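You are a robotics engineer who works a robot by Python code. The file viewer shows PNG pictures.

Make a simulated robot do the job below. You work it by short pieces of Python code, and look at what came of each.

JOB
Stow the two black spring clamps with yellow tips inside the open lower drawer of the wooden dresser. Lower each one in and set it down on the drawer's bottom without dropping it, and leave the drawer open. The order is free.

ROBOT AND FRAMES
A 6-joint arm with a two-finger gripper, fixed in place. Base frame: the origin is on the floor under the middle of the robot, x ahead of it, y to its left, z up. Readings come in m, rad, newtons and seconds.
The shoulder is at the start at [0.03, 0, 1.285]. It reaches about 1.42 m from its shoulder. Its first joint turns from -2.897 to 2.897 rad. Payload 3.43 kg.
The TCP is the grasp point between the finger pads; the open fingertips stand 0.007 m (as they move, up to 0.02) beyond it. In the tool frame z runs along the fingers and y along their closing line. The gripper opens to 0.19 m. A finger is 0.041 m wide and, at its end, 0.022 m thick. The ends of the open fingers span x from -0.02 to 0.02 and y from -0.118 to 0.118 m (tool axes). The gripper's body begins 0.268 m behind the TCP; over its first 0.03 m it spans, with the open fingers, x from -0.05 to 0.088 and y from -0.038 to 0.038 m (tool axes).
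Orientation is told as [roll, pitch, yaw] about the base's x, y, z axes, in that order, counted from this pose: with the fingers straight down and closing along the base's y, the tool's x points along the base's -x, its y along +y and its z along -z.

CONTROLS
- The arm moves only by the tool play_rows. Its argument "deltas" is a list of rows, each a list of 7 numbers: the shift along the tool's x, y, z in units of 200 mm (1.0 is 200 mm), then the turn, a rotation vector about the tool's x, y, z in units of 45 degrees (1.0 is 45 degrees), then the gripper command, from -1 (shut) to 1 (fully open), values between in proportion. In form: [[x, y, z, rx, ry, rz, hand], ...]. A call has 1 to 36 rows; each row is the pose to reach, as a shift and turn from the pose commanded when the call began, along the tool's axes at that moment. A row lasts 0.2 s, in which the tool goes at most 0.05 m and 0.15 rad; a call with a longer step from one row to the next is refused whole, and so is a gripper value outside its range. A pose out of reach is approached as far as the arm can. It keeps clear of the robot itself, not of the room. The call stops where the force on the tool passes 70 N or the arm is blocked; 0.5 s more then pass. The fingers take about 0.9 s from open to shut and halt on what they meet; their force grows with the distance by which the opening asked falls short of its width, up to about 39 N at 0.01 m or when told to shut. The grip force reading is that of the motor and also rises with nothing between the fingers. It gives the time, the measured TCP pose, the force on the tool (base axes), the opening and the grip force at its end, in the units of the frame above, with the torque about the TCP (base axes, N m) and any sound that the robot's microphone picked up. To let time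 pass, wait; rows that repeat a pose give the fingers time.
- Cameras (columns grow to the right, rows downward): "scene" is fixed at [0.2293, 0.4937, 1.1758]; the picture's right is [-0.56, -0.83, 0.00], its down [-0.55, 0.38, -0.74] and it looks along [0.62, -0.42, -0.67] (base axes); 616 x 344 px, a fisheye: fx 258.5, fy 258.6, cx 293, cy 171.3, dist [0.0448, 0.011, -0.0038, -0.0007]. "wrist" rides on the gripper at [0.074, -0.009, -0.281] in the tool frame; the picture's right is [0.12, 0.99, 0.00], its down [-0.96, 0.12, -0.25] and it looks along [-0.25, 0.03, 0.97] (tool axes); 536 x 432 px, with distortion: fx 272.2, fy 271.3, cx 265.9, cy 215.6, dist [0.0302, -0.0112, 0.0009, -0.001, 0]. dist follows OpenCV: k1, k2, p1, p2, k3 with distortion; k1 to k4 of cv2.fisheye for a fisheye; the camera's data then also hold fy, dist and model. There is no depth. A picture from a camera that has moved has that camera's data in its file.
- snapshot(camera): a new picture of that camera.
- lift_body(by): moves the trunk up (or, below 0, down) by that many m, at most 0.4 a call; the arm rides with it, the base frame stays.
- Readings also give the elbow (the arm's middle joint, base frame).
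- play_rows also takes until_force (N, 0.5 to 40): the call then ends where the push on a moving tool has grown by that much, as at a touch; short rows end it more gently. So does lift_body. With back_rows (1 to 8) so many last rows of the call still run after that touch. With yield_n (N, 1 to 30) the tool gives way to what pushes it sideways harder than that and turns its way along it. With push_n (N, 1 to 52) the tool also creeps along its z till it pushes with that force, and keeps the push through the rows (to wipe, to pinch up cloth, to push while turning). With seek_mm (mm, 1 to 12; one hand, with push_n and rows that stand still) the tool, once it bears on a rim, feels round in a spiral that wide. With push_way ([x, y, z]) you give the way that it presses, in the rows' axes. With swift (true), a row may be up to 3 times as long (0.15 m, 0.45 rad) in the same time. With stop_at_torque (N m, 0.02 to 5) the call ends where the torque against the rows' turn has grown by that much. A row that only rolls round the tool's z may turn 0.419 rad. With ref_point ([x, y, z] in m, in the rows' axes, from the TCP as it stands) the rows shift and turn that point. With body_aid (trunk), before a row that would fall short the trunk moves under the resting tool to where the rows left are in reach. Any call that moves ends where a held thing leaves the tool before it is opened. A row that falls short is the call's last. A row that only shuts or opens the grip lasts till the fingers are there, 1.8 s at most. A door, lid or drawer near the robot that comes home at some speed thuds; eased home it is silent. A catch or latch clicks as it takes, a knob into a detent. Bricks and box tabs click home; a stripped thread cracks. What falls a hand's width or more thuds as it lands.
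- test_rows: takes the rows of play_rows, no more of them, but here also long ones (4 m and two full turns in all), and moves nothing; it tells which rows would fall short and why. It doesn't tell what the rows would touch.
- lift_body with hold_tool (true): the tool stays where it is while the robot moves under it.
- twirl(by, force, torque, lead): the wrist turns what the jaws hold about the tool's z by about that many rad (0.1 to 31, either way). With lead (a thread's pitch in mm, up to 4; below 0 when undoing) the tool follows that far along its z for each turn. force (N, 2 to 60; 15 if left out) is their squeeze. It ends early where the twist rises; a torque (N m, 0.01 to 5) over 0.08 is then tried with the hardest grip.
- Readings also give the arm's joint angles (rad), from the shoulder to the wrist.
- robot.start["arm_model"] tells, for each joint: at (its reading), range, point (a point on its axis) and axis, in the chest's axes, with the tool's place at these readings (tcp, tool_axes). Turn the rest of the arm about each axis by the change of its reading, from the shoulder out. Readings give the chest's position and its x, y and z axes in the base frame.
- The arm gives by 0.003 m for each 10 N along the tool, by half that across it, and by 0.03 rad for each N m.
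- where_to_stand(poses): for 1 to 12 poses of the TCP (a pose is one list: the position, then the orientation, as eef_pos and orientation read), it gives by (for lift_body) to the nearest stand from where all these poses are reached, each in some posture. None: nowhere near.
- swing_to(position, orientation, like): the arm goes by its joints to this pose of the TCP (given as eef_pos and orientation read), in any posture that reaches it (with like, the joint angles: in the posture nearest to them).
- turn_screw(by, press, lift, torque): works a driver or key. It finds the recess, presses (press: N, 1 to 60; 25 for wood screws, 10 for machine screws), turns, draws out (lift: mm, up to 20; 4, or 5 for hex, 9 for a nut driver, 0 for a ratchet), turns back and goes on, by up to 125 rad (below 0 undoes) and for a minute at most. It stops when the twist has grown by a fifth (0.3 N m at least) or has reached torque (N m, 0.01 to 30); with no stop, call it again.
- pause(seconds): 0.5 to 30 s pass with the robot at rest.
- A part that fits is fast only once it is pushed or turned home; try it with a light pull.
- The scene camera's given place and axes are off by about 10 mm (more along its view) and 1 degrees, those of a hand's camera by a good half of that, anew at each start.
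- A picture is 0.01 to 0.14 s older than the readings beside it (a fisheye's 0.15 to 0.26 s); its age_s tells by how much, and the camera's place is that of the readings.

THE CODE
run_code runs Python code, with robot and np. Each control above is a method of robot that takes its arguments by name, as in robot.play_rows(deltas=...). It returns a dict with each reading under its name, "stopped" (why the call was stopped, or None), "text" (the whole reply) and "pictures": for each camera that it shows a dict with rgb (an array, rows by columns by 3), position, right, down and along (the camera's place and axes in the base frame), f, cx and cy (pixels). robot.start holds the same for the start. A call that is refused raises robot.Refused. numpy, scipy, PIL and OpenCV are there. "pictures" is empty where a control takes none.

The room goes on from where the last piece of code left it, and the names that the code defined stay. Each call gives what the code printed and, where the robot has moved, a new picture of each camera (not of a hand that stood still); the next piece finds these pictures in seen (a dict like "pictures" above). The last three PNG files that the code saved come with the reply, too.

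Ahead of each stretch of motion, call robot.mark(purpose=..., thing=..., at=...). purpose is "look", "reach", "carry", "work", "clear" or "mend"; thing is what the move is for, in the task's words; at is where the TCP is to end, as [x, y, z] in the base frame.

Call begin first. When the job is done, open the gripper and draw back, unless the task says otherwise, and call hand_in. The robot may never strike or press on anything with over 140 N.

Request:
begin()

```text
The code runs in /workdir/runs/start0.
time_s: 0.0
eef_pos: [0.1696, -0.7983, 1.0882]
orientation: [0.001, 0.001, 0.0]
wrist_force: [-0.3, 0.1, 0.0]
torque: [-0.02, -0.02, -0.01]
gripper_width: 0.1901
grip_force: 0.1
joint angles: [1.4, 0.731, 0.0, 1.36, 0.0, 1.051, -1.4]
elbow: [0.1012, -0.4108, 1.6825]
trunk travel left (down, up): [-0.262, 0.178]
chest position: [0.0002, 0.0, 1.2835]
chest axes: [[1.0, -0.0001, -0.0002], [0.0001, 1.0, 0.0001], [0.0002, -0.0001, 1.0]]
at 0 s; pictures: scene, wrist
```

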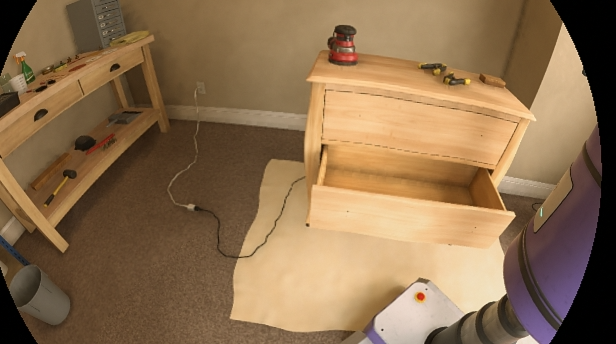

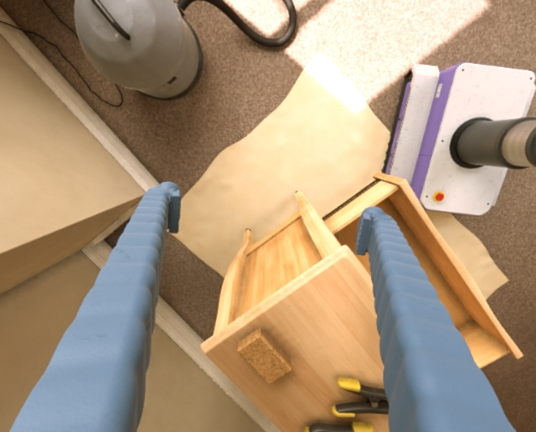

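```python
import cv2, json
from PIL import Image
S=robot.start
print({k:v for k,v in S.items() if k not in('pictures','text')})
for k,p in S['pictures'].items():
    print(k,{a:b for a,b in p.items() if a!='rgb'})
def crop(p,box,s,name):
    im=Image.fromarray(np.array(p['rgb']).astype(np.uint8)).crop(box)
    im.resize((im.width*s,im.height*s),Image.BICUBIC).save(name)
crop(S['pictures']['scene'],(280,0,560,270),4,'s.png')
crop(S['pictures']['scene'],(400,45,520,105),10,'s2.png')
crop(S['pictures']['wrist'],(180,150,536,432),3,'w.png')
```

```text
{'stopped': None, 'time_s': 0.0, 'eef_pos': [0.1696, -0.7983, 1.0882], 'orientation': [0.001, 0.001, 0.0], 'wrist_force': [-0.3, 0.1, 0.0], 'torque': [-0.02, -0.02, -0.01], 'gripper_width': 0.1901, 'grip_force': 0.1, 'joint angles': [1.4, 0.731, 0.0, 1.36, 0.0, 1.051, -1.4], 'elbow': [0.1012, -0.4108, 1.6825], 'trunk travel left (down, up)': [-0.262, 0.178], 'chest position': [0.0002, 0.0, 1.2835], 'chest axes': [[1.0, -0.0001, -0.0002], [0.0001, 1.0, 0.0001], [0.0002, -0.0001, 1.0]], 'arm_model': {'at': [1.39923, 0.73147, 0.0, 1.35891, 0.0007, 1.05034, -1.39923], 'range': [[-2.86234, 2.86234], [-1.46608, 2.05949], [0.0, 0.0], [0.03491, 2.56563], [-2.86234, 2.86234], [-2.00713, 2.00713], [-3.00197, 3.00197]], 'point': [[0.0297, 0.0001, -0.1765], [0.0297, 0.0002, 0.0015], [0.0492, -0.1124, 0.1288], [0.1003, -0.408, 0.3957], [0.1245, -0.5477, 0.3664], [0.1679, -0.7978, 0.2213], [0.168, -0.7978, 0.1513]], 'axis': [[0.0002, -0.0001, -1.0], [0.9853, 0.1707, 0.0002], [0.0, 0.0, 0.0], [0.9853, 0.1707, 0.0002], [0.1483, -0.8553, -0.4964], [0.9854, 0.1704, 0.0008], [0.0009, -0.0008, -1.0]], 'slides': [False, False, False, False, False, False, False], 'tcp': [0.1683, -0.7981, -0.1937], 'tool_axes': [[-1.0, 0.0003, -0.0009], [0.0003, 1.0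, -0.0008], [0.0009, -0.0008, -1.0]]}}
scene {'position': array([0.2293, 0.4937, 1.1758]), 'right': array([-0.5637, -0.826 ,  0.    ]), 'down': array([-0.551 ,  0.3761, -0.7449]), 'along': array([ 0.6153, -0.4199, -0.6671]), 'f': 258.5, 'cx': 293.0, 'cy': 171.3, 'fy': 258.6, 'dist': array([ 0.0448,  0.011 , -0.0038, -0.0007]), 'model': 'fisheye', 'age_s': 0.251}
wrist {'position': array([ 0.0948, -0.8062,  1.3685]), 'right': array([-0.1188,  0.9929, -0.0017]), 'down': array([0.9618, 0.1155, 0.2481]), 'along': array([ 0.2465,  0.0278, -0.9688]), 'f': 272.2, 'cx': 265.9, 'cy': 215.6, 'fy': 271.3, 'dist': array([ 0.0302, -0.0112,  0.0009, -0.001 ,  0.    ]), 'model': 'radial', 'age_s': 0.082}
at 0 s; pictures: s.png, s2.png, w.png
```

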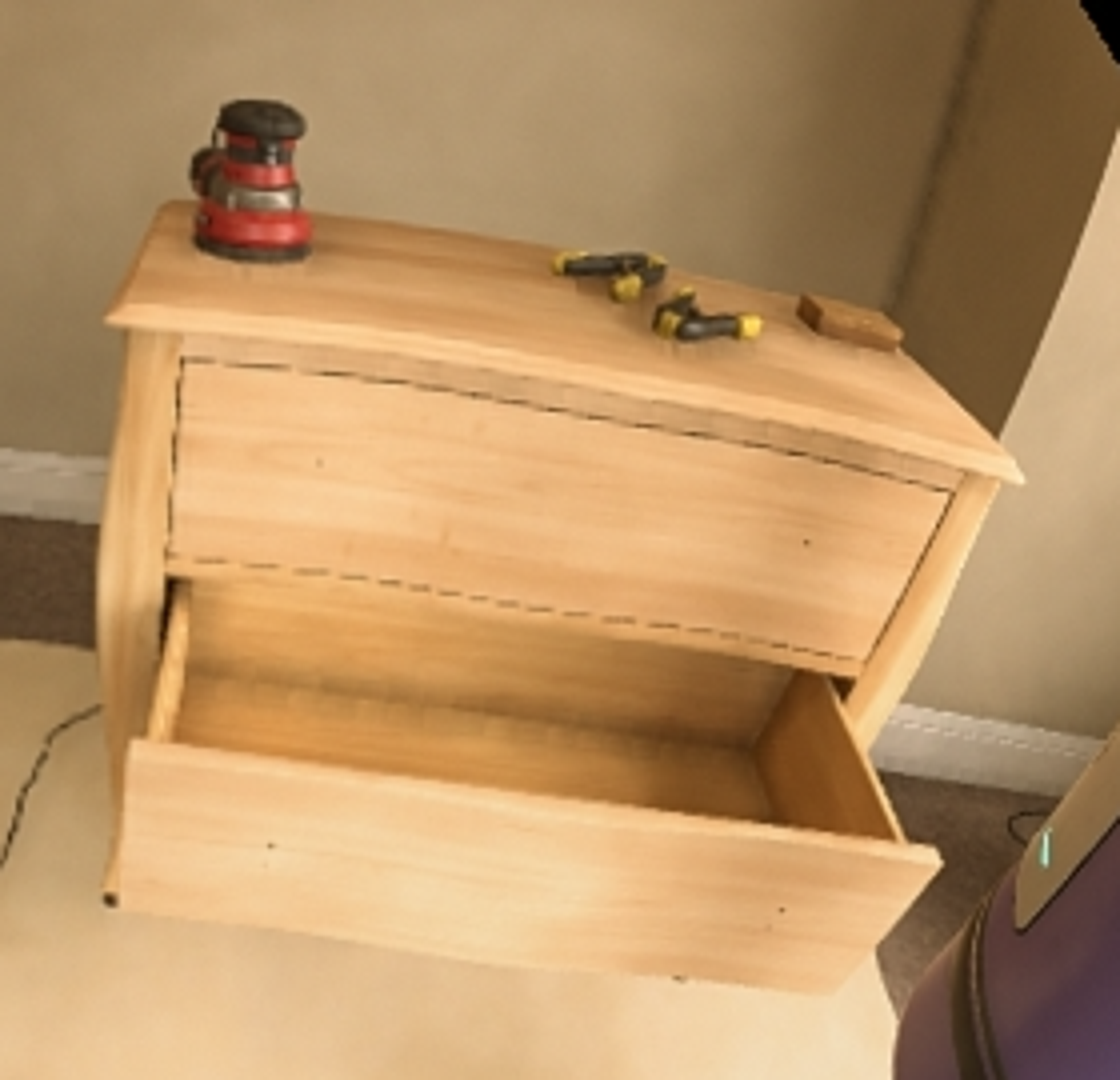

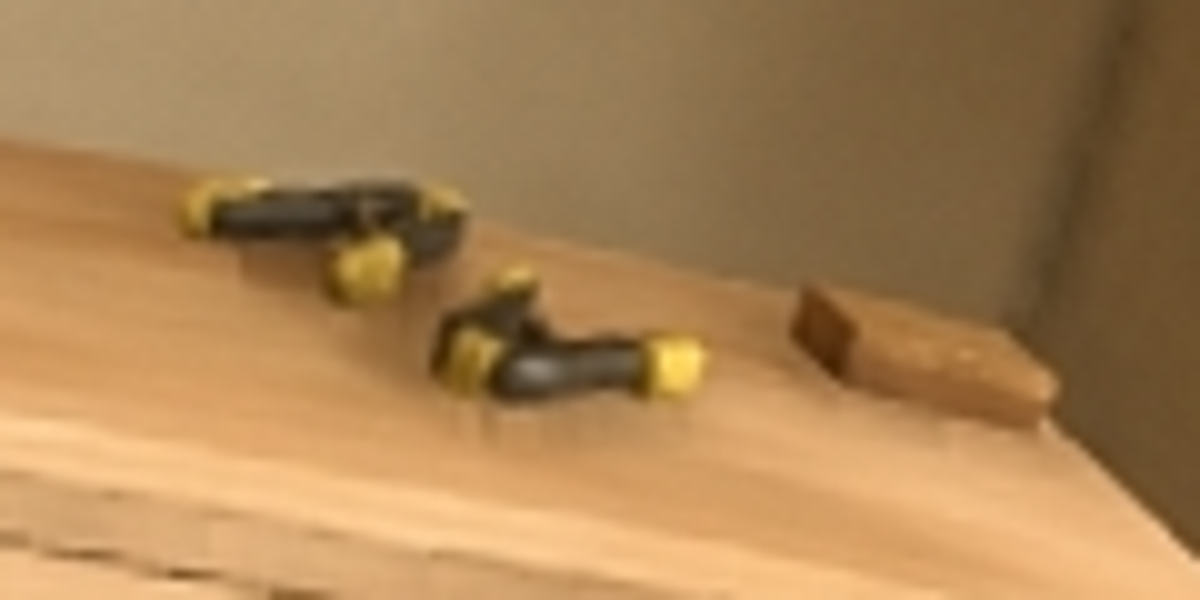

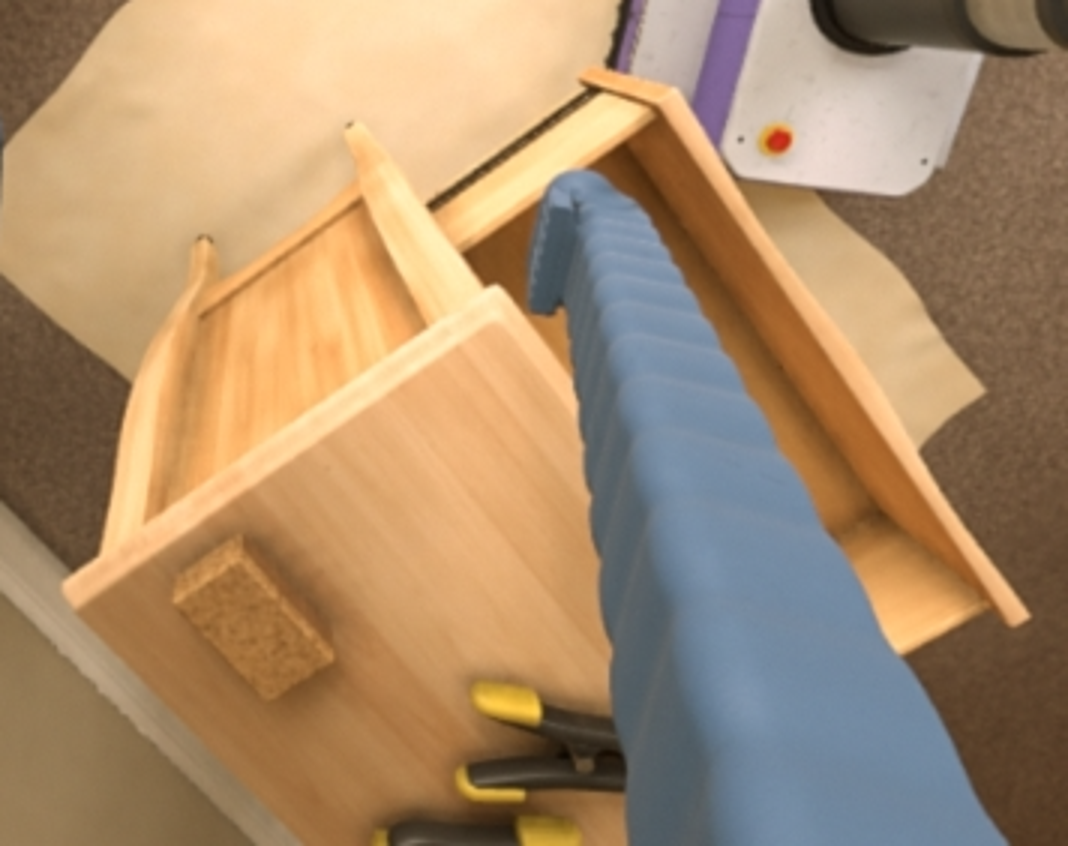

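```python
from scipy.spatial.transform import Rotation as Rot
np.set_printoptions(precision=4,suppress=True)
def KD(p):
    return np.array([[p['f'],0,p['cx']],[0,p['fy'],p['cy']],[0,0,1.]]),np.array(p['dist'],float)
def ray(p,u,v):
    K,D=KD(p); pt=np.array([[[u,v]]],float)
    n=(cv2.fisheye.undistortPoints(pt,K,D) if p['model']=='fisheye' else cv2.undistortPoints(pt,K,D))[0,0]
    d=n[0]*np.array(p['right'])+n[1]*np.array(p['down'])+np.array(p['along'])
    return np.array(p['position']),d/np.linalg.norm(d)
def onz(p,u,v,z):
    o,d=ray(p,u,v); return o+d*(z-o[2])/d[2]
def tri(*rs):
    A=np.zeros((3,3));b=np.zeros(3)
    for o,d in rs:
        M=np.eye(3)-np.outer(d,d);A+=M;b+=M@o
    x=np.linalg.solve(A,b)
    return x,[round(float(np.linalg.norm(np.cross(x-o,d))),4) for o,d in rs]
def proj(p,X):
    K,D=KD(p); X=np.atleast_2d(X)-np.array(p['position'])
    C=np.stack([X@p['right'],X@p['down'],X@p['along']],1).reshape(-1,1,3)
    if p['model']=='fisheye': return cv2.fisheye.projectPoints(C,np.zeros(3),np.zeros(3),K,D)[0].reshape(-1,2)
    return cv2.projectPoints(C,np.zeros(3),np.zeros(3),K,D)[0].reshape(-1,2)
sc0=S['pictures']['scene'];w0=S['pictures']['wrist']
sp=lambda x,y:(280+x/4-.5,y/4-.5)
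wp=lambda x,y:(180+x/3-.5,150+y/3-.5)
for n,a,b in [('topFR',(1023,481),(497,287)),('topBR',(895,340),(65,590)),('drTR',(943,860),(675,88)),('drTL',(130,744),(1030,617)),('drBR',(832,993),(590,68)),('yel',(750,324),(505,702)),('yel2',(627,287),(548,832)),('yel1b',(686,292),(470,785))]:
    print(n,*tri(ray(sc0,*sp(*a)),ray(w0,*wp(*b))))
```

```text
topFR [ 0.2645 -0.625   0.8487] [0.0047, 0.0047]
topBR [ 0.4983 -0.8926  0.8629] [0.0246, 0.0246]
drTR [ 0.1386 -0.4033  0.5837] [0.0004, 0.0004]
drTL [0.6688 0.1184 0.5953] [0.0048, 0.0048]
drBR [ 0.1376 -0.4022  0.3747] [0.0016, 0.0016]
yel [ 0.5678 -0.5713  0.8774] [0.0048, 0.0048]
yel2 [ 0.6849 -0.5154  0.8753] [0.0035, 0.0035]
yel1b [ 0.6476 -0.5823  0.8764] [0.0034, 0.0034]
at 0 s; pictures: none, as the robot has not moved
```

```python
for n,a,z in [('topFR',(1023,481),.85),('topFL',(106,321),.85),('topBL',(165,203),.86),('drTR',(943,860),.587),('drTL',(130,744),.587),('open R',(860,675),.6),('open L',(167,577),.6),('sander',(255,258),.86),
 ('c1 h1',(750,324),.875),('c1 h2',(686,292),.885),('c1 tip',(669,322),.875),('c2 h1',(627,287),.875),('c2 h2',(563,263),.875),('c2 tip',(657,260),.885),('block',(850,320),.88),('backwall topR',(800,672),.56),('floor backR',(755,745),.39)]:
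    print(n,onz(sc0,*sp(*a),z))
for n,a,z in [('topFR',(497,287),.85),('topBR',(65,590),.85),('block',(255,620),.89),('floor FR',(625,150),.39),('floor FL',(875,512),.39),('leg',(350,125),0),('leg',(203,240),0)]:
    print(n,onz(w0,*wp(*a),z))
```

```text
topFR [ 0.2598 -0.6156  0.85  ]
topFL [ 0.8824 -0.0044  0.85  ]
topBL [ 1.1188 -0.2632  0.86  ]
drTR [ 0.1387 -0.3983  0.587 ]
drTL [0.6812 0.1112 0.587 ]
open R [ 0.308  -0.5651  0.6   ]
open L [ 0.8298 -0.0467  0.6   ]
sander [ 0.9224 -0.2134  0.86  ]
c1 h1 [ 0.5633 -0.5679  0.875 ]
c1 h2 [ 0.63   -0.5426  0.885 ]
c1 tip [ 0.605  -0.4577  0.875 ]
c2 h1 [ 0.6792 -0.5076  0.875 ]
c2 h2 [ 0.752  -0.4978  0.875 ]
c2 tip [ 0.7011 -0.6157  0.885 ]
block [ 0.5084 -0.7441  0.88  ]
backwall topR [ 0.3666 -0.5683  0.56  ]
floor backR [ 0.3814 -0.6515  0.39  ]
topFR [ 0.2689 -0.6252  0.85  ]
topBR [ 0.5419 -0.8982  0.85  ]
block [ 0.5163 -0.7594  0.89  ]
floor FR [ 0.2305 -0.345   0.39  ]
floor FL [0.6788 0.0987 0.39  ]
leg [ 0.2973 -0.6298  0.    ]
leg [ 0.5299 -0.8557  0.    ]
at 0 s; pictures: none, as the robot has not moved
```

```python
R0=np.diag([-1.,1,-1])
def Rof(o): return Rot.from_euler('xyz',o).as_matrix()@R0
cur={'p':np.array(S['eef_pos']),'R':Rof([0,0,0]),'g':1.0}
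def gw(w): return float(np.clip(w/0.19*2-1,-1,1))
def mkrows(poses):
    rows=[]
    for p,R,g in poses:
        d=cur['R'].T@(p-cur['p'])/0.2
        r=Rot.from_matrix(cur['R'].T@R).as_rotvec()/(np.pi/4)
        rows.append([*map(float,d),*map(float,r),float(g)])
    return rows
def line(p,o=None,g=None,v=0.04,w=0.12,nmin=2):
    p=np.array(p,float);R=cur['R'] if o is None else Rof(o); g=cur['g'] if g is None else g
    rv=Rot.from_matrix(cur['R'].T@R).as_rotvec()
    n=max(nmin,int(np.ceil(1.25*max(np.linalg.norm(p-cur['p'])/v,np.linalg.norm(rv)/w))))
    t=np.arange(1,n+1)/n; s=0.5*t+0.5*(3*t**2-2*t**3)
    return [(cur['p']+(p-cur['p'])*a,cur['R']@Rot.from_rotvec(rv*a).as_matrix(),cur['g']+(g-cur['g'])*a) for a in s]
def play(poses,**k):
    global last
    r=robot.play_rows(deltas=mkrows(poses),**k); last=r
    cur['p'],cur['R'],cur['g']=poses[-1]
    if r['stopped']: cur['p']=np.array(r['eef_pos'])
    print(r['text']); return r
print(robot.where_to_stand(poses=[[0.61,-0.51,1.0,0,0,-1.57],[0.72,-0.57,0.87,0,0,-1.57],[0.72,-0.57,1.0,0,0,-1.57],[0.40,-0.31,0.39,0,0,-0.8],[0.55,-0.16,0.39,0,0,-0.8],[0.40,-0.31,0.98,0,0,-0.8]])['text'])
P=line([0.61,-0.51,0.99],[0,0,-np.pi/2],gw(0.10))
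print(len(P),robot.test_rows(deltas=mkrows(P))['text'])
```

```text
by: 0.0
17 every row is in reach
at 0 s; pictures: scene, wrist
```

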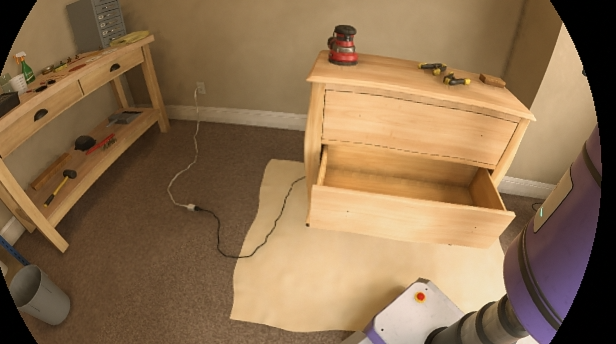

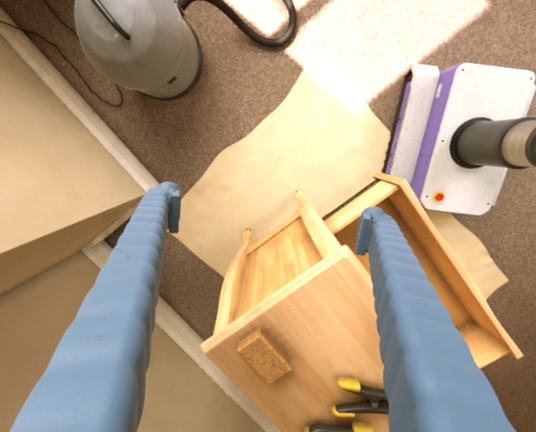

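```python
robot.mark(purpose="reach",thing="first spring clamp",at=[0.61,-0.51,0.98])
r=play(line([0.61,-0.51,0.98],[0,0,-np.pi/2],gw(0.11)))
```

```text
time_s: 4.9
eef_pos: [0.61, -0.5122, 0.982]
orientation: [0.004, -0.001, -1.572]
wrist_force: [-0.7, -0.1, 0.8]
torque: [-0.01, 0.0, 0.05]
gripper_width: 0.1095
grip_force: 0.0
joint angles: [0.724, 0.77, 0.0, 1.562, 0.003, 0.805, 0.846]
elbow: [0.3506, -0.2811, 1.6624]
joints allow a turn about the tool's z of: [2.094, -3.84]
trunk travel left (down, up): [-0.262, 0.178]
chest position: [0.0007, -0.0004, 1.2849]
chest axes: [[1.0, 0.0, -0.0007], [0.0, 1.0, 0.0], [0.0007, 0.0, 1.0]]
at 5 s; pictures: scene, wrist
```

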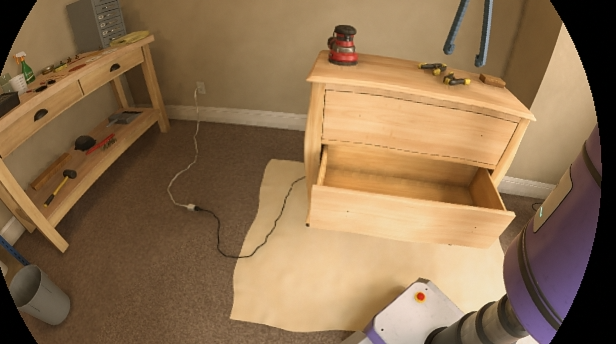

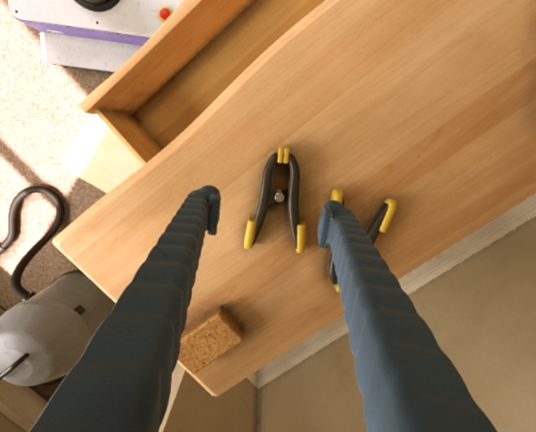

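```python
w1=seen['wrist'];sc1=seen['scene']
crop(w1,(200,130,420,310),5,'w.png')
crop(w1,(0,0,536,432),2,'w2.png')
crop(sc1,(400,20,540,125),8,'s.png')
print({a:b for a,b in w1.items() if a!='rgb'})
```

```text
{'position': array([ 0.6009, -0.4368,  1.2617]), 'right': array([0.9929, 0.1187, 0.0034]), 'down': array([ 0.1141, -0.9619,  0.2486]), 'along': array([ 0.0329, -0.2465, -0.9686]), 'f': 272.2, 'cx': 265.9, 'cy': 215.6, 'fy': 271.3, 'dist': array([ 0.0302, -0.0112,  0.0009, -0.001 ,  0.    ]), 'model': 'radial', 'age_s': 0.099}
at 5 s; pictures: w.png, w2.png, s.png
```

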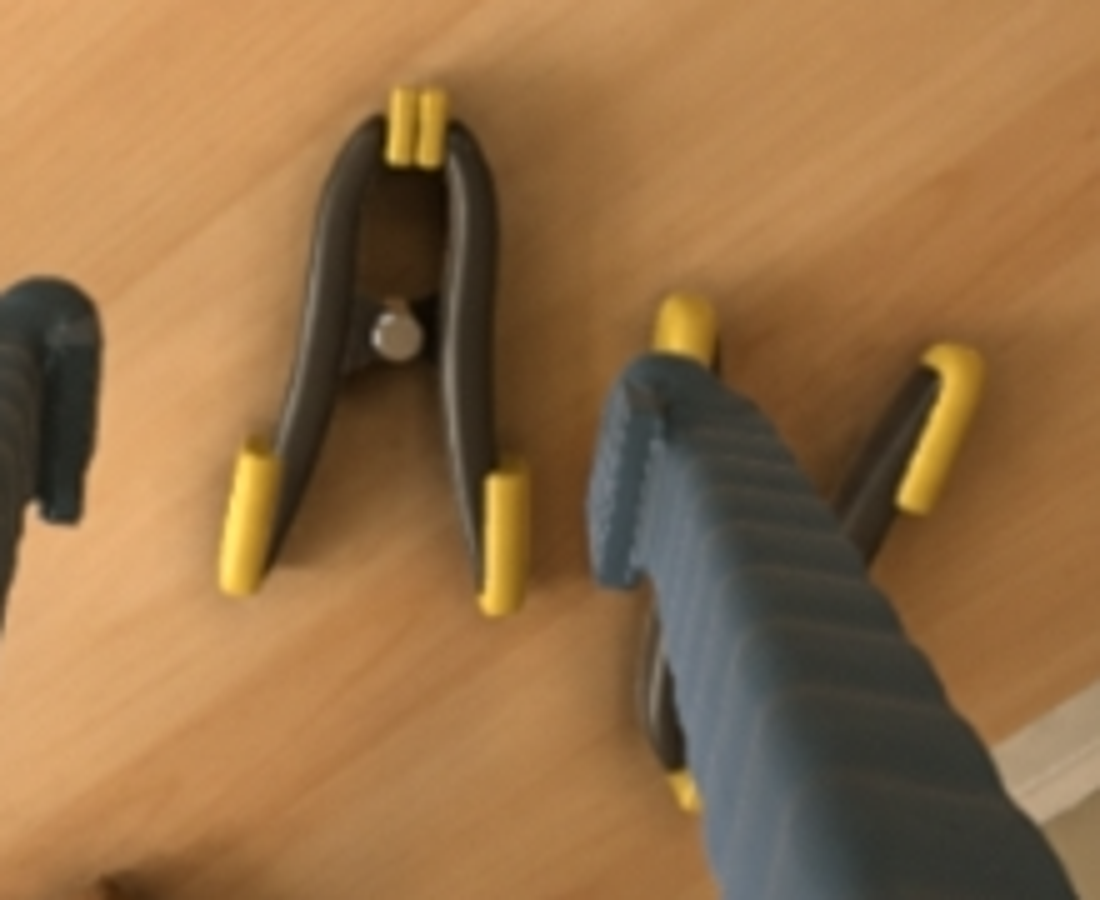

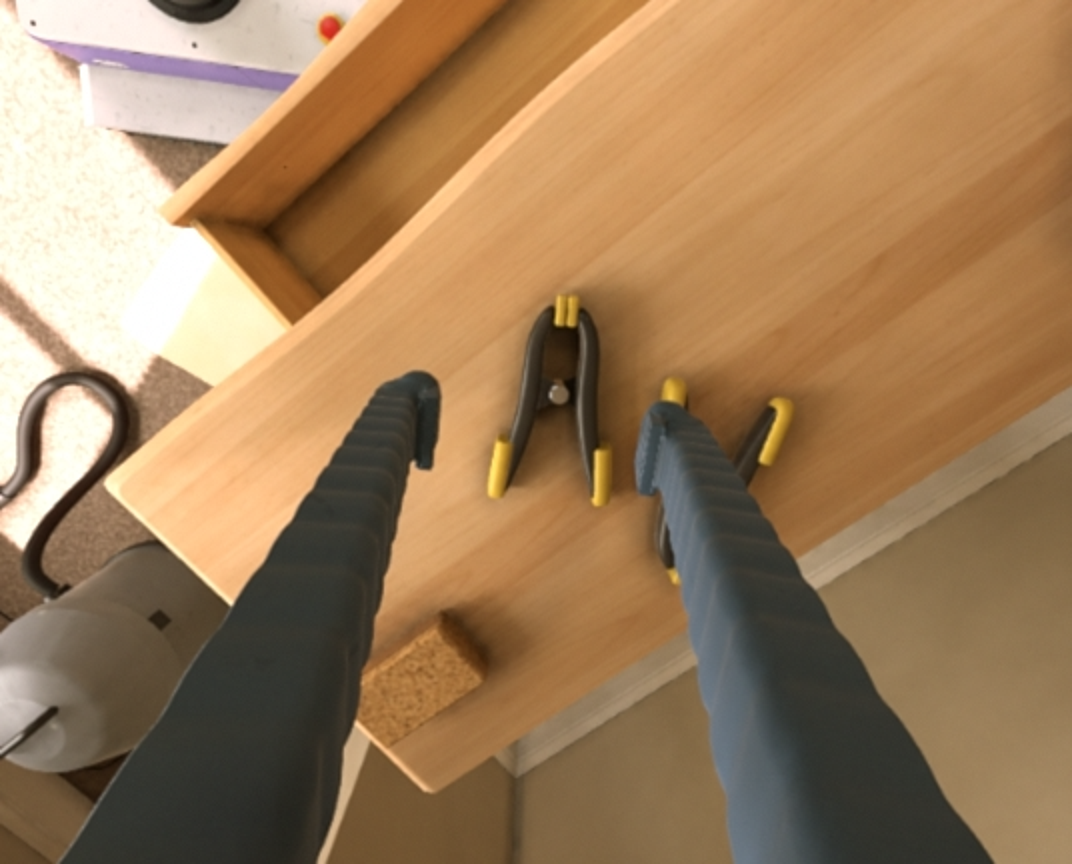

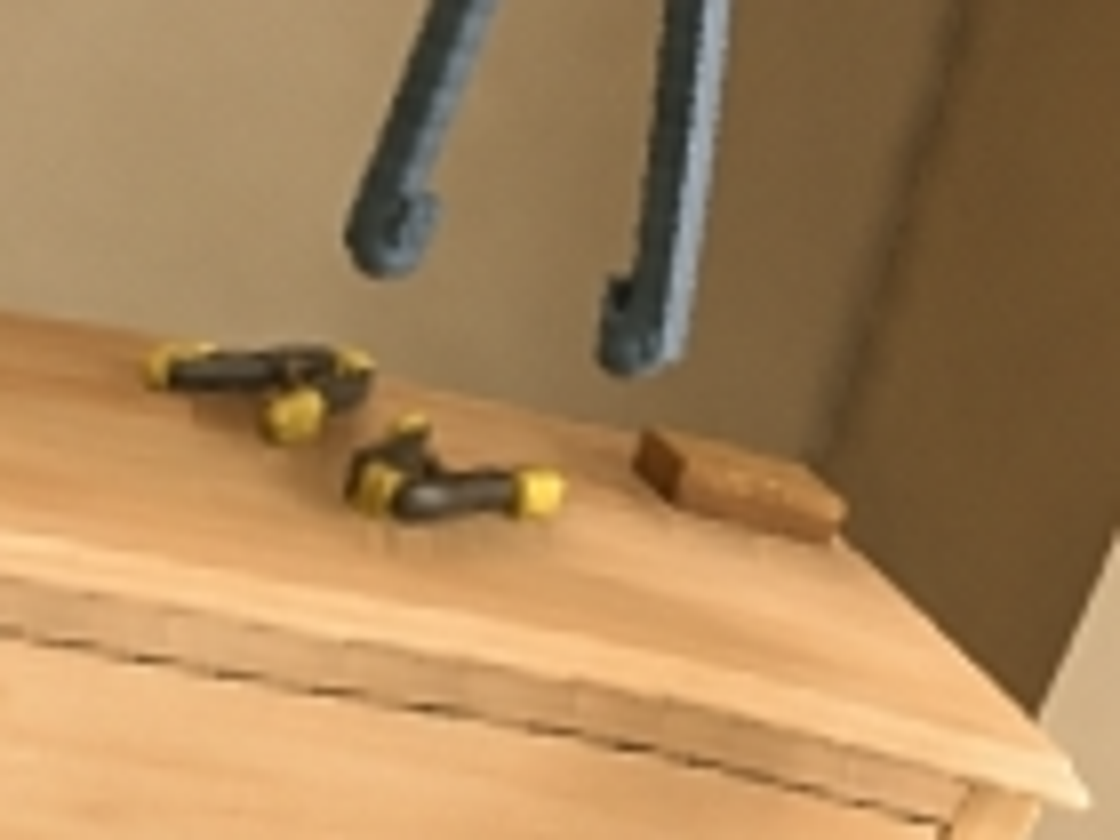

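```python
from scipy.optimize import least_squares
h=lambda x,y:(x/2-.5,y/2-.5)
c5=lambda x,y:(200+x/5-.5,130+y/5-.5)
s8=lambda x,y:(400+x/8-.5,20+y/8-.5)
cams={'s':sc0,'w0':w0,'w1':w1}
obs={
'topFR':{'s':sp(1023,481),'w0':wp(497,286),'w1':h(104,482)},
'topBR':{'w0':wp(62,588),'w1':h(430,793)},
'drTR':{'s':sp(943,860),'w0':wp(675,88),'w1':h(160,211)},
'drTL':{'s':sp(130,744),'w0':wp(1030,617)},
'drBR':{'s':sp(832,993),'w0':wp(590,68)},
'b1':{'w0':wp(333,660),'w1':h(441,620),'s':s8(683,456)},
'b2':{'w0':wp(270,700),'w1':h(483,681),'s':s8(648,430)},
'b3':{'w0':wp(173,600),'w1':h(390,745)},
'yel':{'s':s8(542,490),'w0':wp(506,702),'w1':c5(248,520)},
'piv':{'w0':wp(585,765),'w1':c5(397,337)},
'tip':{'s':s8(380,468),'w1':c5(417,128)},
'yel2':{'s':s8(290,410),'w0':wp(570,832),'w1':c5(686,312)},
}
def adj(p,e):
    q=dict(p);M=np.stack([p['right'],p['down'],p['along']],1)
    q['position']=np.array(p['position'])+M@e[:3]
    M=M@Rot.from_rotvec(e[3:6]).as_matrix()
    q['right'],q['down'],q['along']=M.T
    return q
T1=np.array(last['eef_pos']);R1=Rof(last['orientation'])
for n,o in obs.items(): print(n,*tri(*[ray(cams[c],*uv) for c,uv in o.items()]))
print('pads proj w',(proj(w1,[T1+R1@[x,y,z] for y in(-.055,.055) for x,z in [(-.02,0),(.02,0),(0,.018)]])+.5-[200,130])*5)
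print('pads proj s',(proj(sc1,[T1+R1@[0,y,z] for y in(-.066,.066) for z in(0,.018)])+.5-[400,20])*8)
```

```text
topFR [ 0.2689 -0.6257  0.8427] [0.0097, 0.0031, 0.0091]
topBR [ 0.5579 -0.9064  0.8356] [0.0047, 0.0047]
drTR [ 0.1453 -0.4005  0.575 ] [0.0114, 0.0059, 0.0156]
drTL [0.6688 0.1184 0.5953] [0.0048, 0.0048]
drBR [ 0.1376 -0.4022  0.3747] [0.0016, 0.0016]
b1 [ 0.5472 -0.6999  0.884 ] [0.0007, 0.0145, 0.0147]
b2 [ 0.5844 -0.744   0.8842] [0.0041, 0.0142, 0.0158]
b3 [ 0.5246 -0.8197  0.8735] [0.0034, 0.0034]
yel [ 0.578  -0.5691  0.8728] [0.015, 0.0023, 0.0146]
piv [ 0.6269 -0.502   0.8762] [0.0038, 0.0038]
tip [ 0.6157 -0.45    0.8844] [0.0115, 0.0115]
yel2 [ 0.6926 -0.4949  0.8777] [0.015, 0.0049, 0.0183]
pads proj w [[ 62.775  508.8055]
 [ 76.6042 326.9591]
 [ 84.664  400.2731]
 [567.9812 566.491 ]
 [598.796  388.7846]
 [568.9297 456.8025]]
pads proj s [[600.0943 309.2714]
 [588.8536 345.7194]
 [355.4311 212.6086]
 [346.7529 247.4339]]
at 5 s; pictures: none, as the robot has not moved
```

```python
known=[('s',T1+R1@[0,.064,.013],s8(388,276)),('s',T1+R1@[0,-.064,.013],s8(625,376)),('w1',T1+R1@[0,0,.003],c5(344,450))]
def BA():
    names=list(obs)
    X0=[tri(*[ray(cams[c],*uv) for c,uv in obs[n].items()])[0] for n in names]
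    def res(x):
        es,ew=x[:6],x[6:12];X=x[12:].reshape(-1,3)
        C={c:adj(p,es if c[0]=='s' else ew) for c,p in cams.items()}
        r=[es[:3]/[.008,.008,.012],es[3:]/.014,ew[:3]/[.004,.004,.006],ew[3:]/.008]
        for n,Xi in zip(names,X):
            for c,uv in obs[n].items(): r.append((proj(C[c],Xi)[0]-uv)/0.8)
        for c,Xi,uv in known: r.append((proj(C[c],Xi)[0]-uv)/1.0)
        return np.concatenate(r)
    s=least_squares(res,np.concatenate([np.zeros(12),*X0]),loss='soft_l1',x_scale=0.01)
    cov=np.linalg.inv(s.jac.T@s.jac);sd=np.sqrt(np.diag(cov))
    print('es',s.x[:6],'ew',s.x[6:12],'rms',np.sqrt(np.mean(s.fun**2)),np.abs(s.fun).max())
    for n,Xi,e in zip(names,s.x[12:].reshape(-1,3),sd[12:].reshape(-1,3)): print(n,Xi,e)
    return s.x[:6],s.x[6:12]
es,ew=BA()
W1=adj(w1,ew);W0=adj(w0,ew);SC=adj(sc0,es)
for n,a in [('tip',(417,90)),('piv',(397,337)),('hL',(238,592)),('hR',(500,612)),('sideL',(302,325)),('sideR',(495,345)),('sideL2',(318,220)),('sideR2',(498,235)),('c2h1',(686,298)),('c2h2',(958,348)),('c2tip',(690,805))]:
    print(n,onz(W1,*c5(*a),.875))
```

```text
es [-0.006   0.0063 -0.0059  0.0107 -0.0112 -0.0163] ew [-0.0001 -0.002  -0.0062 -0.0205 -0.0112 -0.0033] rms 0.9129749149392283 4.646300431828081
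topFR [ 0.2769 -0.6297  0.856 ] [0.0029 0.0022 0.0044]
topBR [ 0.5561 -0.908   0.8592] [0.0017 0.0025 0.0051]
drTR [ 0.1549 -0.4098  0.5833] [0.0045 0.0046 0.0057]
drTL [0.6875 0.1239 0.5918] [0.0054 0.0073 0.0066]
drBR [ 0.156  -0.4105  0.3746] [0.0055 0.0054 0.0076]
b1 [ 0.5572 -0.6996  0.8948] [0.0014 0.0036 0.0046]
b2 [ 0.5948 -0.7452  0.8992] [0.0013 0.0018 0.0045]
b3 [ 0.5235 -0.8222  0.8941] [0.0014 0.0016 0.0046]
yel [ 0.5883 -0.5702  0.8841] [0.0014 0.0025 0.0044]
piv [ 0.6245 -0.5075  0.8961] [0.0015 0.0029 0.0046]
tip [ 0.6227 -0.4505  0.892 ] [0.0017 0.0034 0.0049]
yel2 [ 0.7062 -0.4939  0.8821] [0.0023 0.0034 0.005 ]
tip [ 0.622  -0.4411  0.875 ]
piv [ 0.6258 -0.5116  0.875 ]
hL [ 0.5876 -0.5974  0.875 ]
hR [ 0.6689 -0.5941  0.875 ]
sideL [ 0.5977 -0.5114  0.875 ]
sideR [ 0.6547 -0.5105  0.875 ]
sideL2 [ 0.5988 -0.4803  0.875 ]
sideR2 [ 0.6506 -0.4784  0.875 ]
c2h1 [ 0.7075 -0.49    0.875 ]
c2h2 [ 0.7885 -0.4951  0.875 ]
c2tip [ 0.7396 -0.6529  0.875 ]
at 5 s; pictures: none, as the robot has not moved
```

```python
yaw1=np.radians(-87.7)
robot.mark(purpose="reach",thing="first spring clamp",at=[0.625,-0.509,0.886])
r=play(line([0.625,-0.509,0.915],[0,0,yaw1],gw(0.08),v=0.025))
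```

```text
time_s: 6.2
eef_pos: [0.6251, -0.5079, 0.9164]
orientation: [-0.002, 0.001, -1.534]
wrist_force: [-0.1, 0.3, -0.2]
torque: [-0.03, 0.0, 0.02]
gripper_width: 0.08
grip_force: 0.0
joint angles: [0.707, 0.86, 0.0, 1.55, -0.002, 0.733, 0.827]
elbow: [0.3817, -0.2993, 1.6225]
joints allow a turn about the tool's z of: [2.094, -3.84]
trunk travel left (down, up): [-0.262, 0.178]
chest position: [0.0006, -0.0004, 1.2849]
chest axes: [[1.0, 0.0, -0.0007], [0.0, 1.0, -0.0001], [0.0007, 0.0001, 1.0]]
at 6 s; pictures: scene, wrist
```

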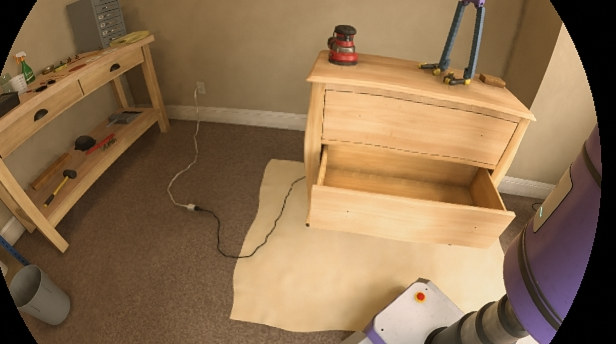

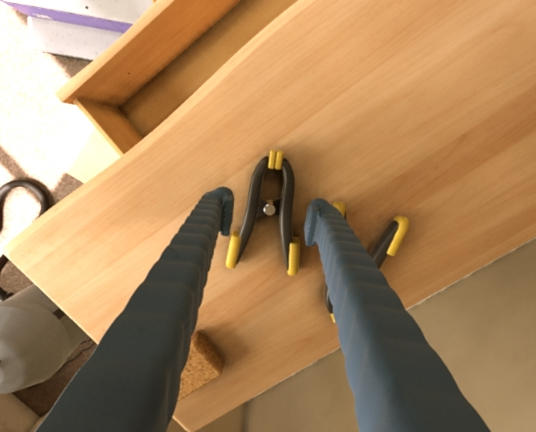

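```python
w2=seen['wrist'];sc2=seen['scene'];T2=np.array(last['eef_pos']);R2=Rof(last['orientation'])
crop(w2,(200,130,420,310),5,'w.png')
crop(w2,(0,0,536,432),2,'w2.png')
crop(sc2,(400,20,540,125),8,'s.png')
```

```text
at 6 s; pictures: w.png, w2.png, s.png
```

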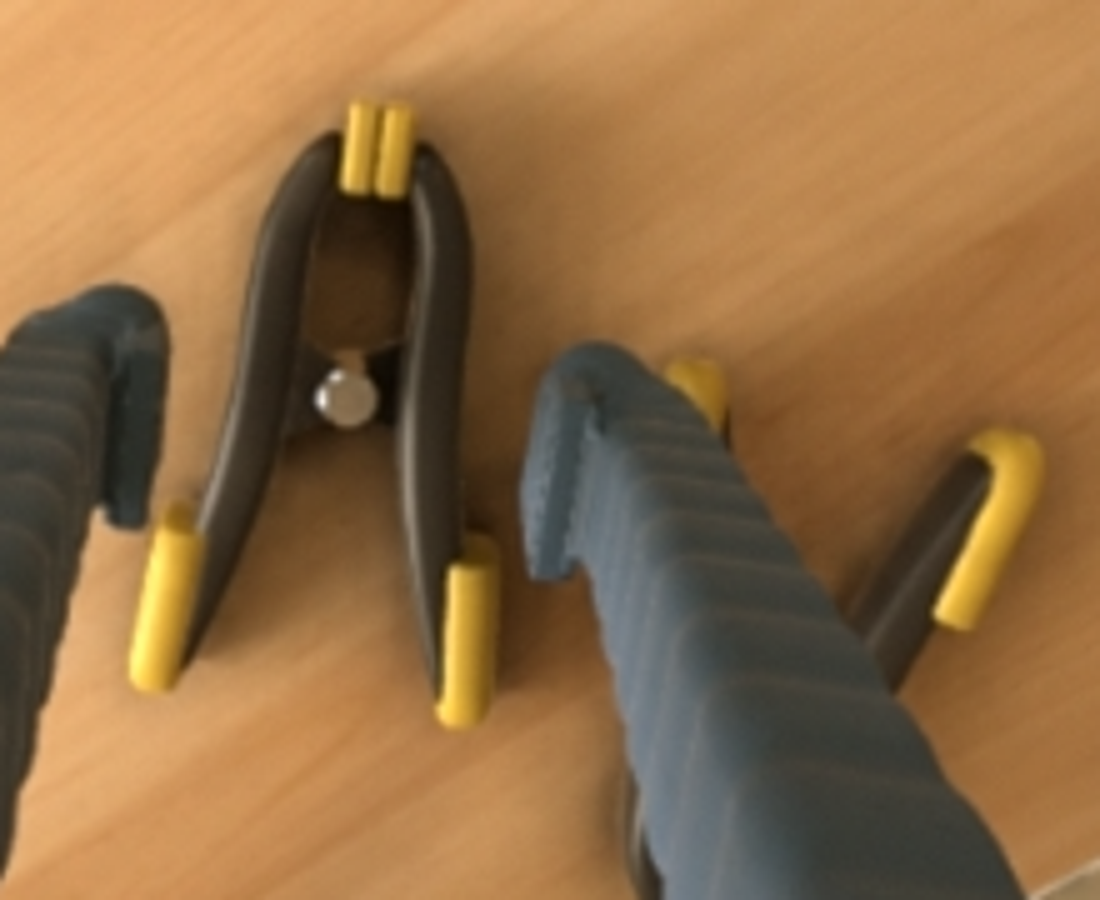

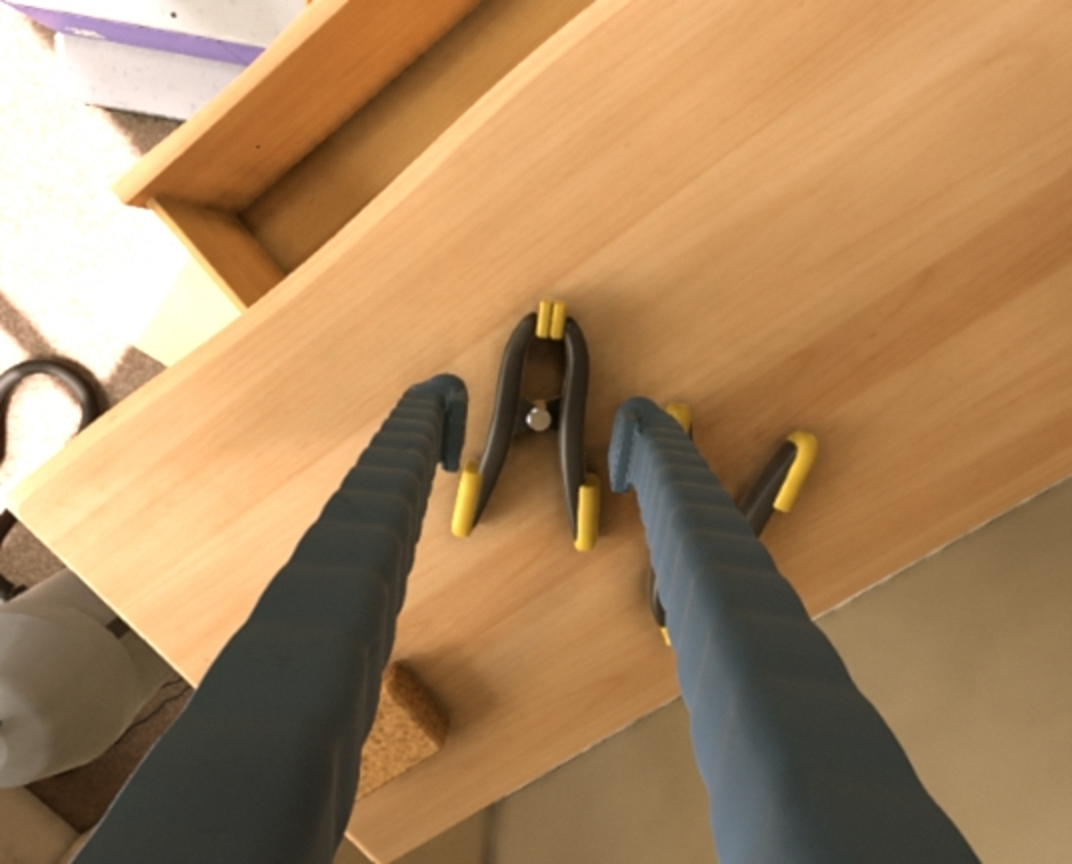

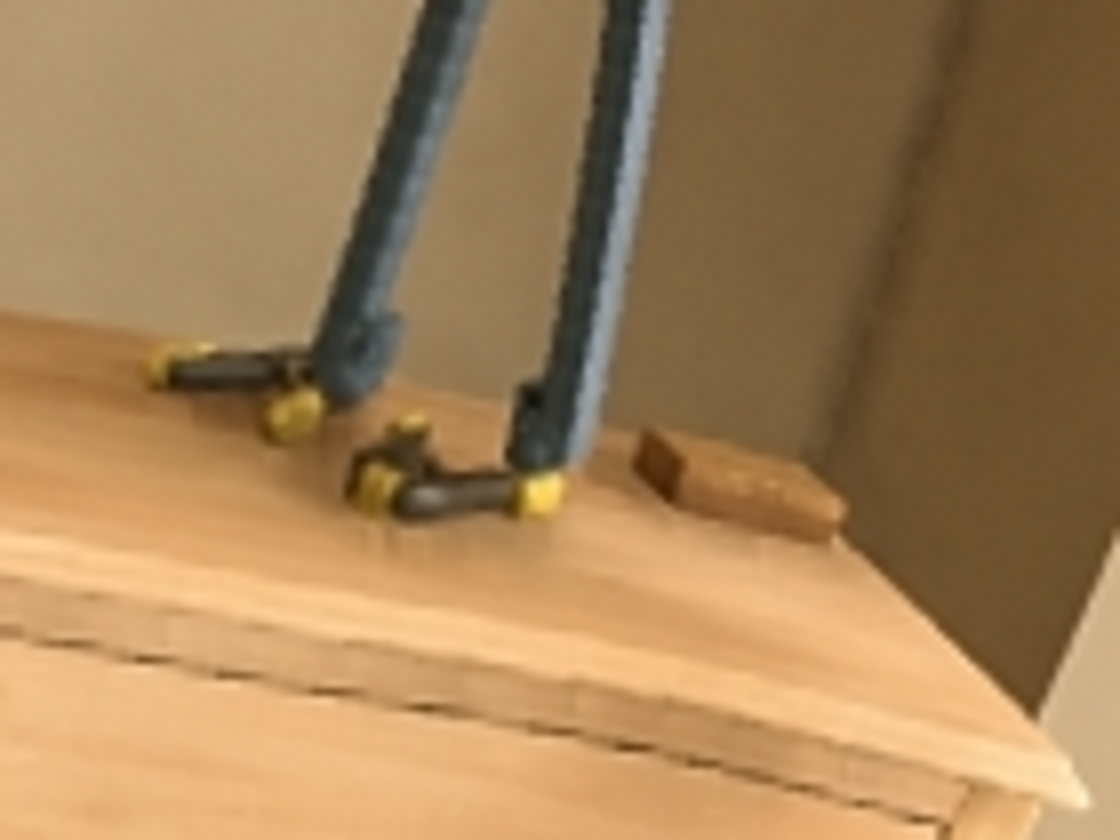

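```python
cams['w2']=w2
obs['piv']['w2']=c5(346,399);obs['tip']['w2']=c5(377,150);obs['yel']['w2']=c5(167,608);obs['topFR']['w2']=h(6,500);obs['drTR']['w2']=h(111,188)
obs['b2']['w2']=h(441,747)
obs['yelR']={'w1':c5(505,540),'w2':c5(469,642),'w0':wp(492,795)}
obs['c2y']={'w1':c5(912,512),'w2':c5(951,627)}
obs['flFR']={'w1':h(266,230),'w2':h(240,213)}
obs['hole']={'w1':h(285,167),'w2':h(258,147)}
obs['innerTR']={'w1':h(196,220),'w2':h(153,198),'w0':wp(660,112)}
known.append(('s',T2+R2@[0,.049,.016],s8(345,408)))
es,ew=BA()
W1=adj(w1,ew);W0=adj(w0,ew);W2=adj(w2,ew);SC=adj(sc0,es)
a=np.radians(45);U=np.array([np.cos(a),np.sin(a),0]);N=np.array([-np.sin(a),np.cos(a),0])
un=lambda X:np.array([X@U,X@N,X[2]])
print('top edge');
for q in [(104,482),(292,326),(420,210),(520,110),(648,0)]: print(un(onz(W1,*h(*q),.855)))
for q in [(1023,483),(800,432),(550,375),(350,340),(106,322)]: print('s',un(onz(SC,*sp(*q),.852)))
print('drawer front inner top')
for q in [(180,222),(290,110),(400,0)]: print(un(onz(W1,*h(*q),.586)))
for q in [(662,108),(830,390),(1010,625)]: print(un(onz(W0,*wp(*q),.586)))
for z in(.38,.40,.42): print(z,un(onz(W1,*h(266,230),z)),un(onz(W1,*h(505,0),z)),un(onz(W0,*wp(875,512),z)),un(onz(SC,*sp(755,745),z)))
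print('c1',[onz(W2,*c5(*q),.885) for q in [(381,102),(150,688),(462,725),(230,390),(465,410)]])
print('c2',[onz(W2,*h(*q),.88) for q in [(679,406),(803,435),(669,642)]])
```

```text
es [-0.005   0.0065 -0.006   0.0108 -0.0107 -0.0183] ew [ 0.0009 -0.0021 -0.0078 -0.0209 -0.014  -0.0047] rms 0.8457561657376198 4.738803381407337
topFR [ 0.2766 -0.6309  0.8577] [0.0026 0.0019 0.0039]
topBR [ 0.5562 -0.9083  0.861 ] [0.0016 0.0023 0.0045]
drTR [ 0.1538 -0.4105  0.5851] [0.0038 0.0034 0.0048]
drTL [0.6868 0.1224 0.5913] [0.0053 0.006  0.0059]
drBR [ 0.1556 -0.4129  0.3756] [0.0046 0.0046 0.0071]
b1 [ 0.557  -0.6997  0.8962] [0.0014 0.0036 0.0041]
b2 [ 0.5953 -0.7455  0.9005] [0.0011 0.0018 0.0039]
b3 [ 0.5235 -0.8224  0.8958] [0.0013 0.0015 0.0041]
yel [ 0.5885 -0.5709  0.8854] [0.0012 0.0023 0.0038]
piv [ 0.6243 -0.5075  0.8969] [0.0013 0.0026 0.004 ]
tip [ 0.6222 -0.4504  0.8933] [0.0014 0.0029 0.0043]
yel2 [ 0.7061 -0.4937  0.8829] [0.0021 0.0032 0.0043]
yelR [ 0.6643 -0.5649  0.8933] [0.0014 0.0028 0.0047]
c2y [ 0.7767 -0.5399  0.8974] [0.0096 0.0068 0.0193]
flFR [ 0.1765 -0.4085  0.377 ] [0.0317 0.0046 0.0624]
hole [ 0.2463 -0.3299  0.4683] [0.0234 0.0073 0.0489]
innerTR [ 0.1807 -0.4125  0.5615] [0.0039 0.0036 0.0056]
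top edge
[-0.2531 -0.6399  0.855 ]
[-0.0465 -0.6436  0.855 ]
[ 0.0824 -0.6416  0.855 ]
[ 0.1769 -0.6364  0.855 ]
[ 0.2796 -0.6386  0.855 ]
s [-0.2537 -0.6496  0.852 ]
s [ 0.0208 -0.6338  0.852 ]
s [ 0.2589 -0.6476  0.852 ]
s [ 0.4342 -0.6556  0.852 ]
s [ 0.6412 -0.6326  0.852 ]
drawer front inner top
[-0.1711 -0.4216  0.586 ]
[ 0.0134 -0.4177  0.586 ]
[ 0.1788 -0.4164  0.586 ]
[-0.1743 -0.4184  0.586 ]
[ 0.1907 -0.4364  0.586 ]
[ 0.5746 -0.4189  0.586 ]
0.38 [-0.1643 -0.4158  0.38  ] [ 0.3102 -0.4106  0.38  ] [ 0.5753 -0.4258  0.38  ] [-0.1929 -0.7721  0.38  ]
0.4 [-0.1579 -0.4229  0.4   ] [ 0.3059 -0.4178  0.4   ] [ 0.5536 -0.4299  0.4   ] [-0.1751 -0.7478  0.4   ]
0.42 [-0.1515 -0.43    0.42  ] [ 0.3016 -0.425   0.42  ] [ 0.5319 -0.4341  0.42  ] [-0.1573 -0.7234  0.42  ]
c1 [array([ 0.6214, -0.4404,  0.885 ]), array([ 0.5874, -0.5945,  0.885 ]), array([ 0.6681, -0.5916,  0.885 ]), array([ 0.5967, -0.513 ,  0.885 ]), array([ 0.6535, -0.5087,  0.885 ])]
c2 [array([ 0.7075, -0.4897,  0.88  ]), array([ 0.7856, -0.4954,  0.88  ]), array([ 0.7381, -0.6526,  0.88  ])]
at 6 s; pictures: none, as the robot has not moved
```

```python
robot.mark(purpose="reach",thing="first spring clamp",at=[0.625,-0.510,0.889])
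r=play(line([0.625,-0.510,0.889],v=0.01),until_force=4)
if not r['stopped']:
    r=play([(cur['p'],cur['R'],gw(0.06)),(cur['p'],cur['R'],gw(0.04))])
```

```text
time_s: 7.7
eef_pos: [0.624, -0.5093, 0.8902]
orientation: [-0.002, 0.001, -1.534]
wrist_force: [0.2, -0.2, 0.2]
torque: [-0.03, 0.0, 0.01]
gripper_width: 0.08
grip_force: 0.1
joint angles: [0.709, 0.894, 0.0, 1.55, 0.0, 0.7, 0.826]
elbow: [0.3889, -0.307, 1.6061]
joints allow a turn about the tool's z of: [2.094, -3.84]
trunk travel left (down, up): [-0.262, 0.178]
chest position: [0.0008, -0.0005, 1.2849]
chest axes: [[1.0, 0.0, -0.0008], [0.0, 1.0, 0.0001], [0.0008, -0.0001, 1.0]]
time_s: 8.4
eef_pos: [0.6252, -0.5089, 0.8902]
orientation: [-0.004, 0.001, -1.534]
wrist_force: [-0.1, -0.6, -0.2]
mean force: [-0.28, -0.25, 0.07]
torque: [-0.01, -0.02, -0.01]
gripper_width: 0.0571
grip_force: 38.6
joint angles: [0.709, 0.894, 0.0, 1.55, -0.003, 0.7, 0.829]
elbow: [0.3896, -0.3074, 1.6076]
joints allow a turn about the tool's z of: [2.094, -3.84]
trunk travel left (down, up): [-0.262, 0.178]
chest position: [0.0007, -0.0006, 1.2849]
chest axes: [[1.0, 0.0, -0.0008], [0.0, 1.0, 0.0001], [0.0008, -0.0001, 1.0]]
at 8 s; pictures: scene, wrist
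```

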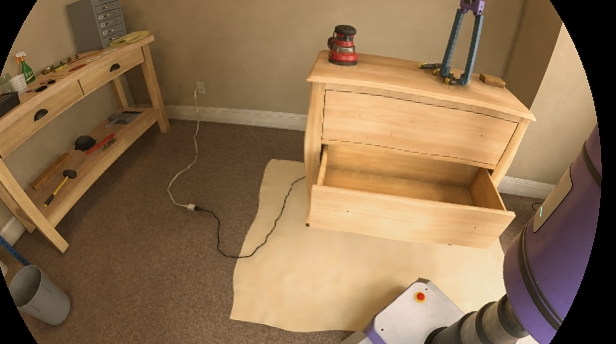

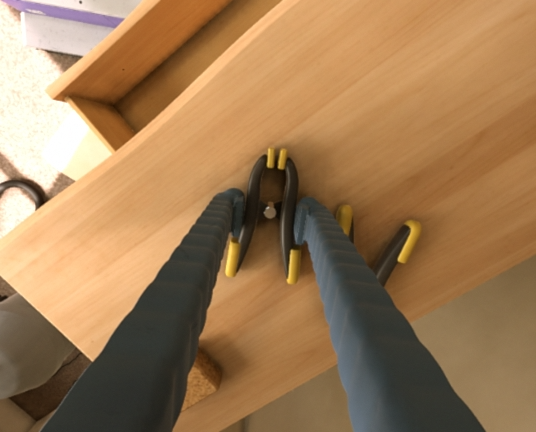

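```python
w3=seen['wrist'];sc3=seen['scene']
crop(w3,(200,130,420,310),5,'w.png')
crop(sc3,(400,0,540,125),8,'s.png')
```

```text
at 8 s; pictures: w.png, s.png
```

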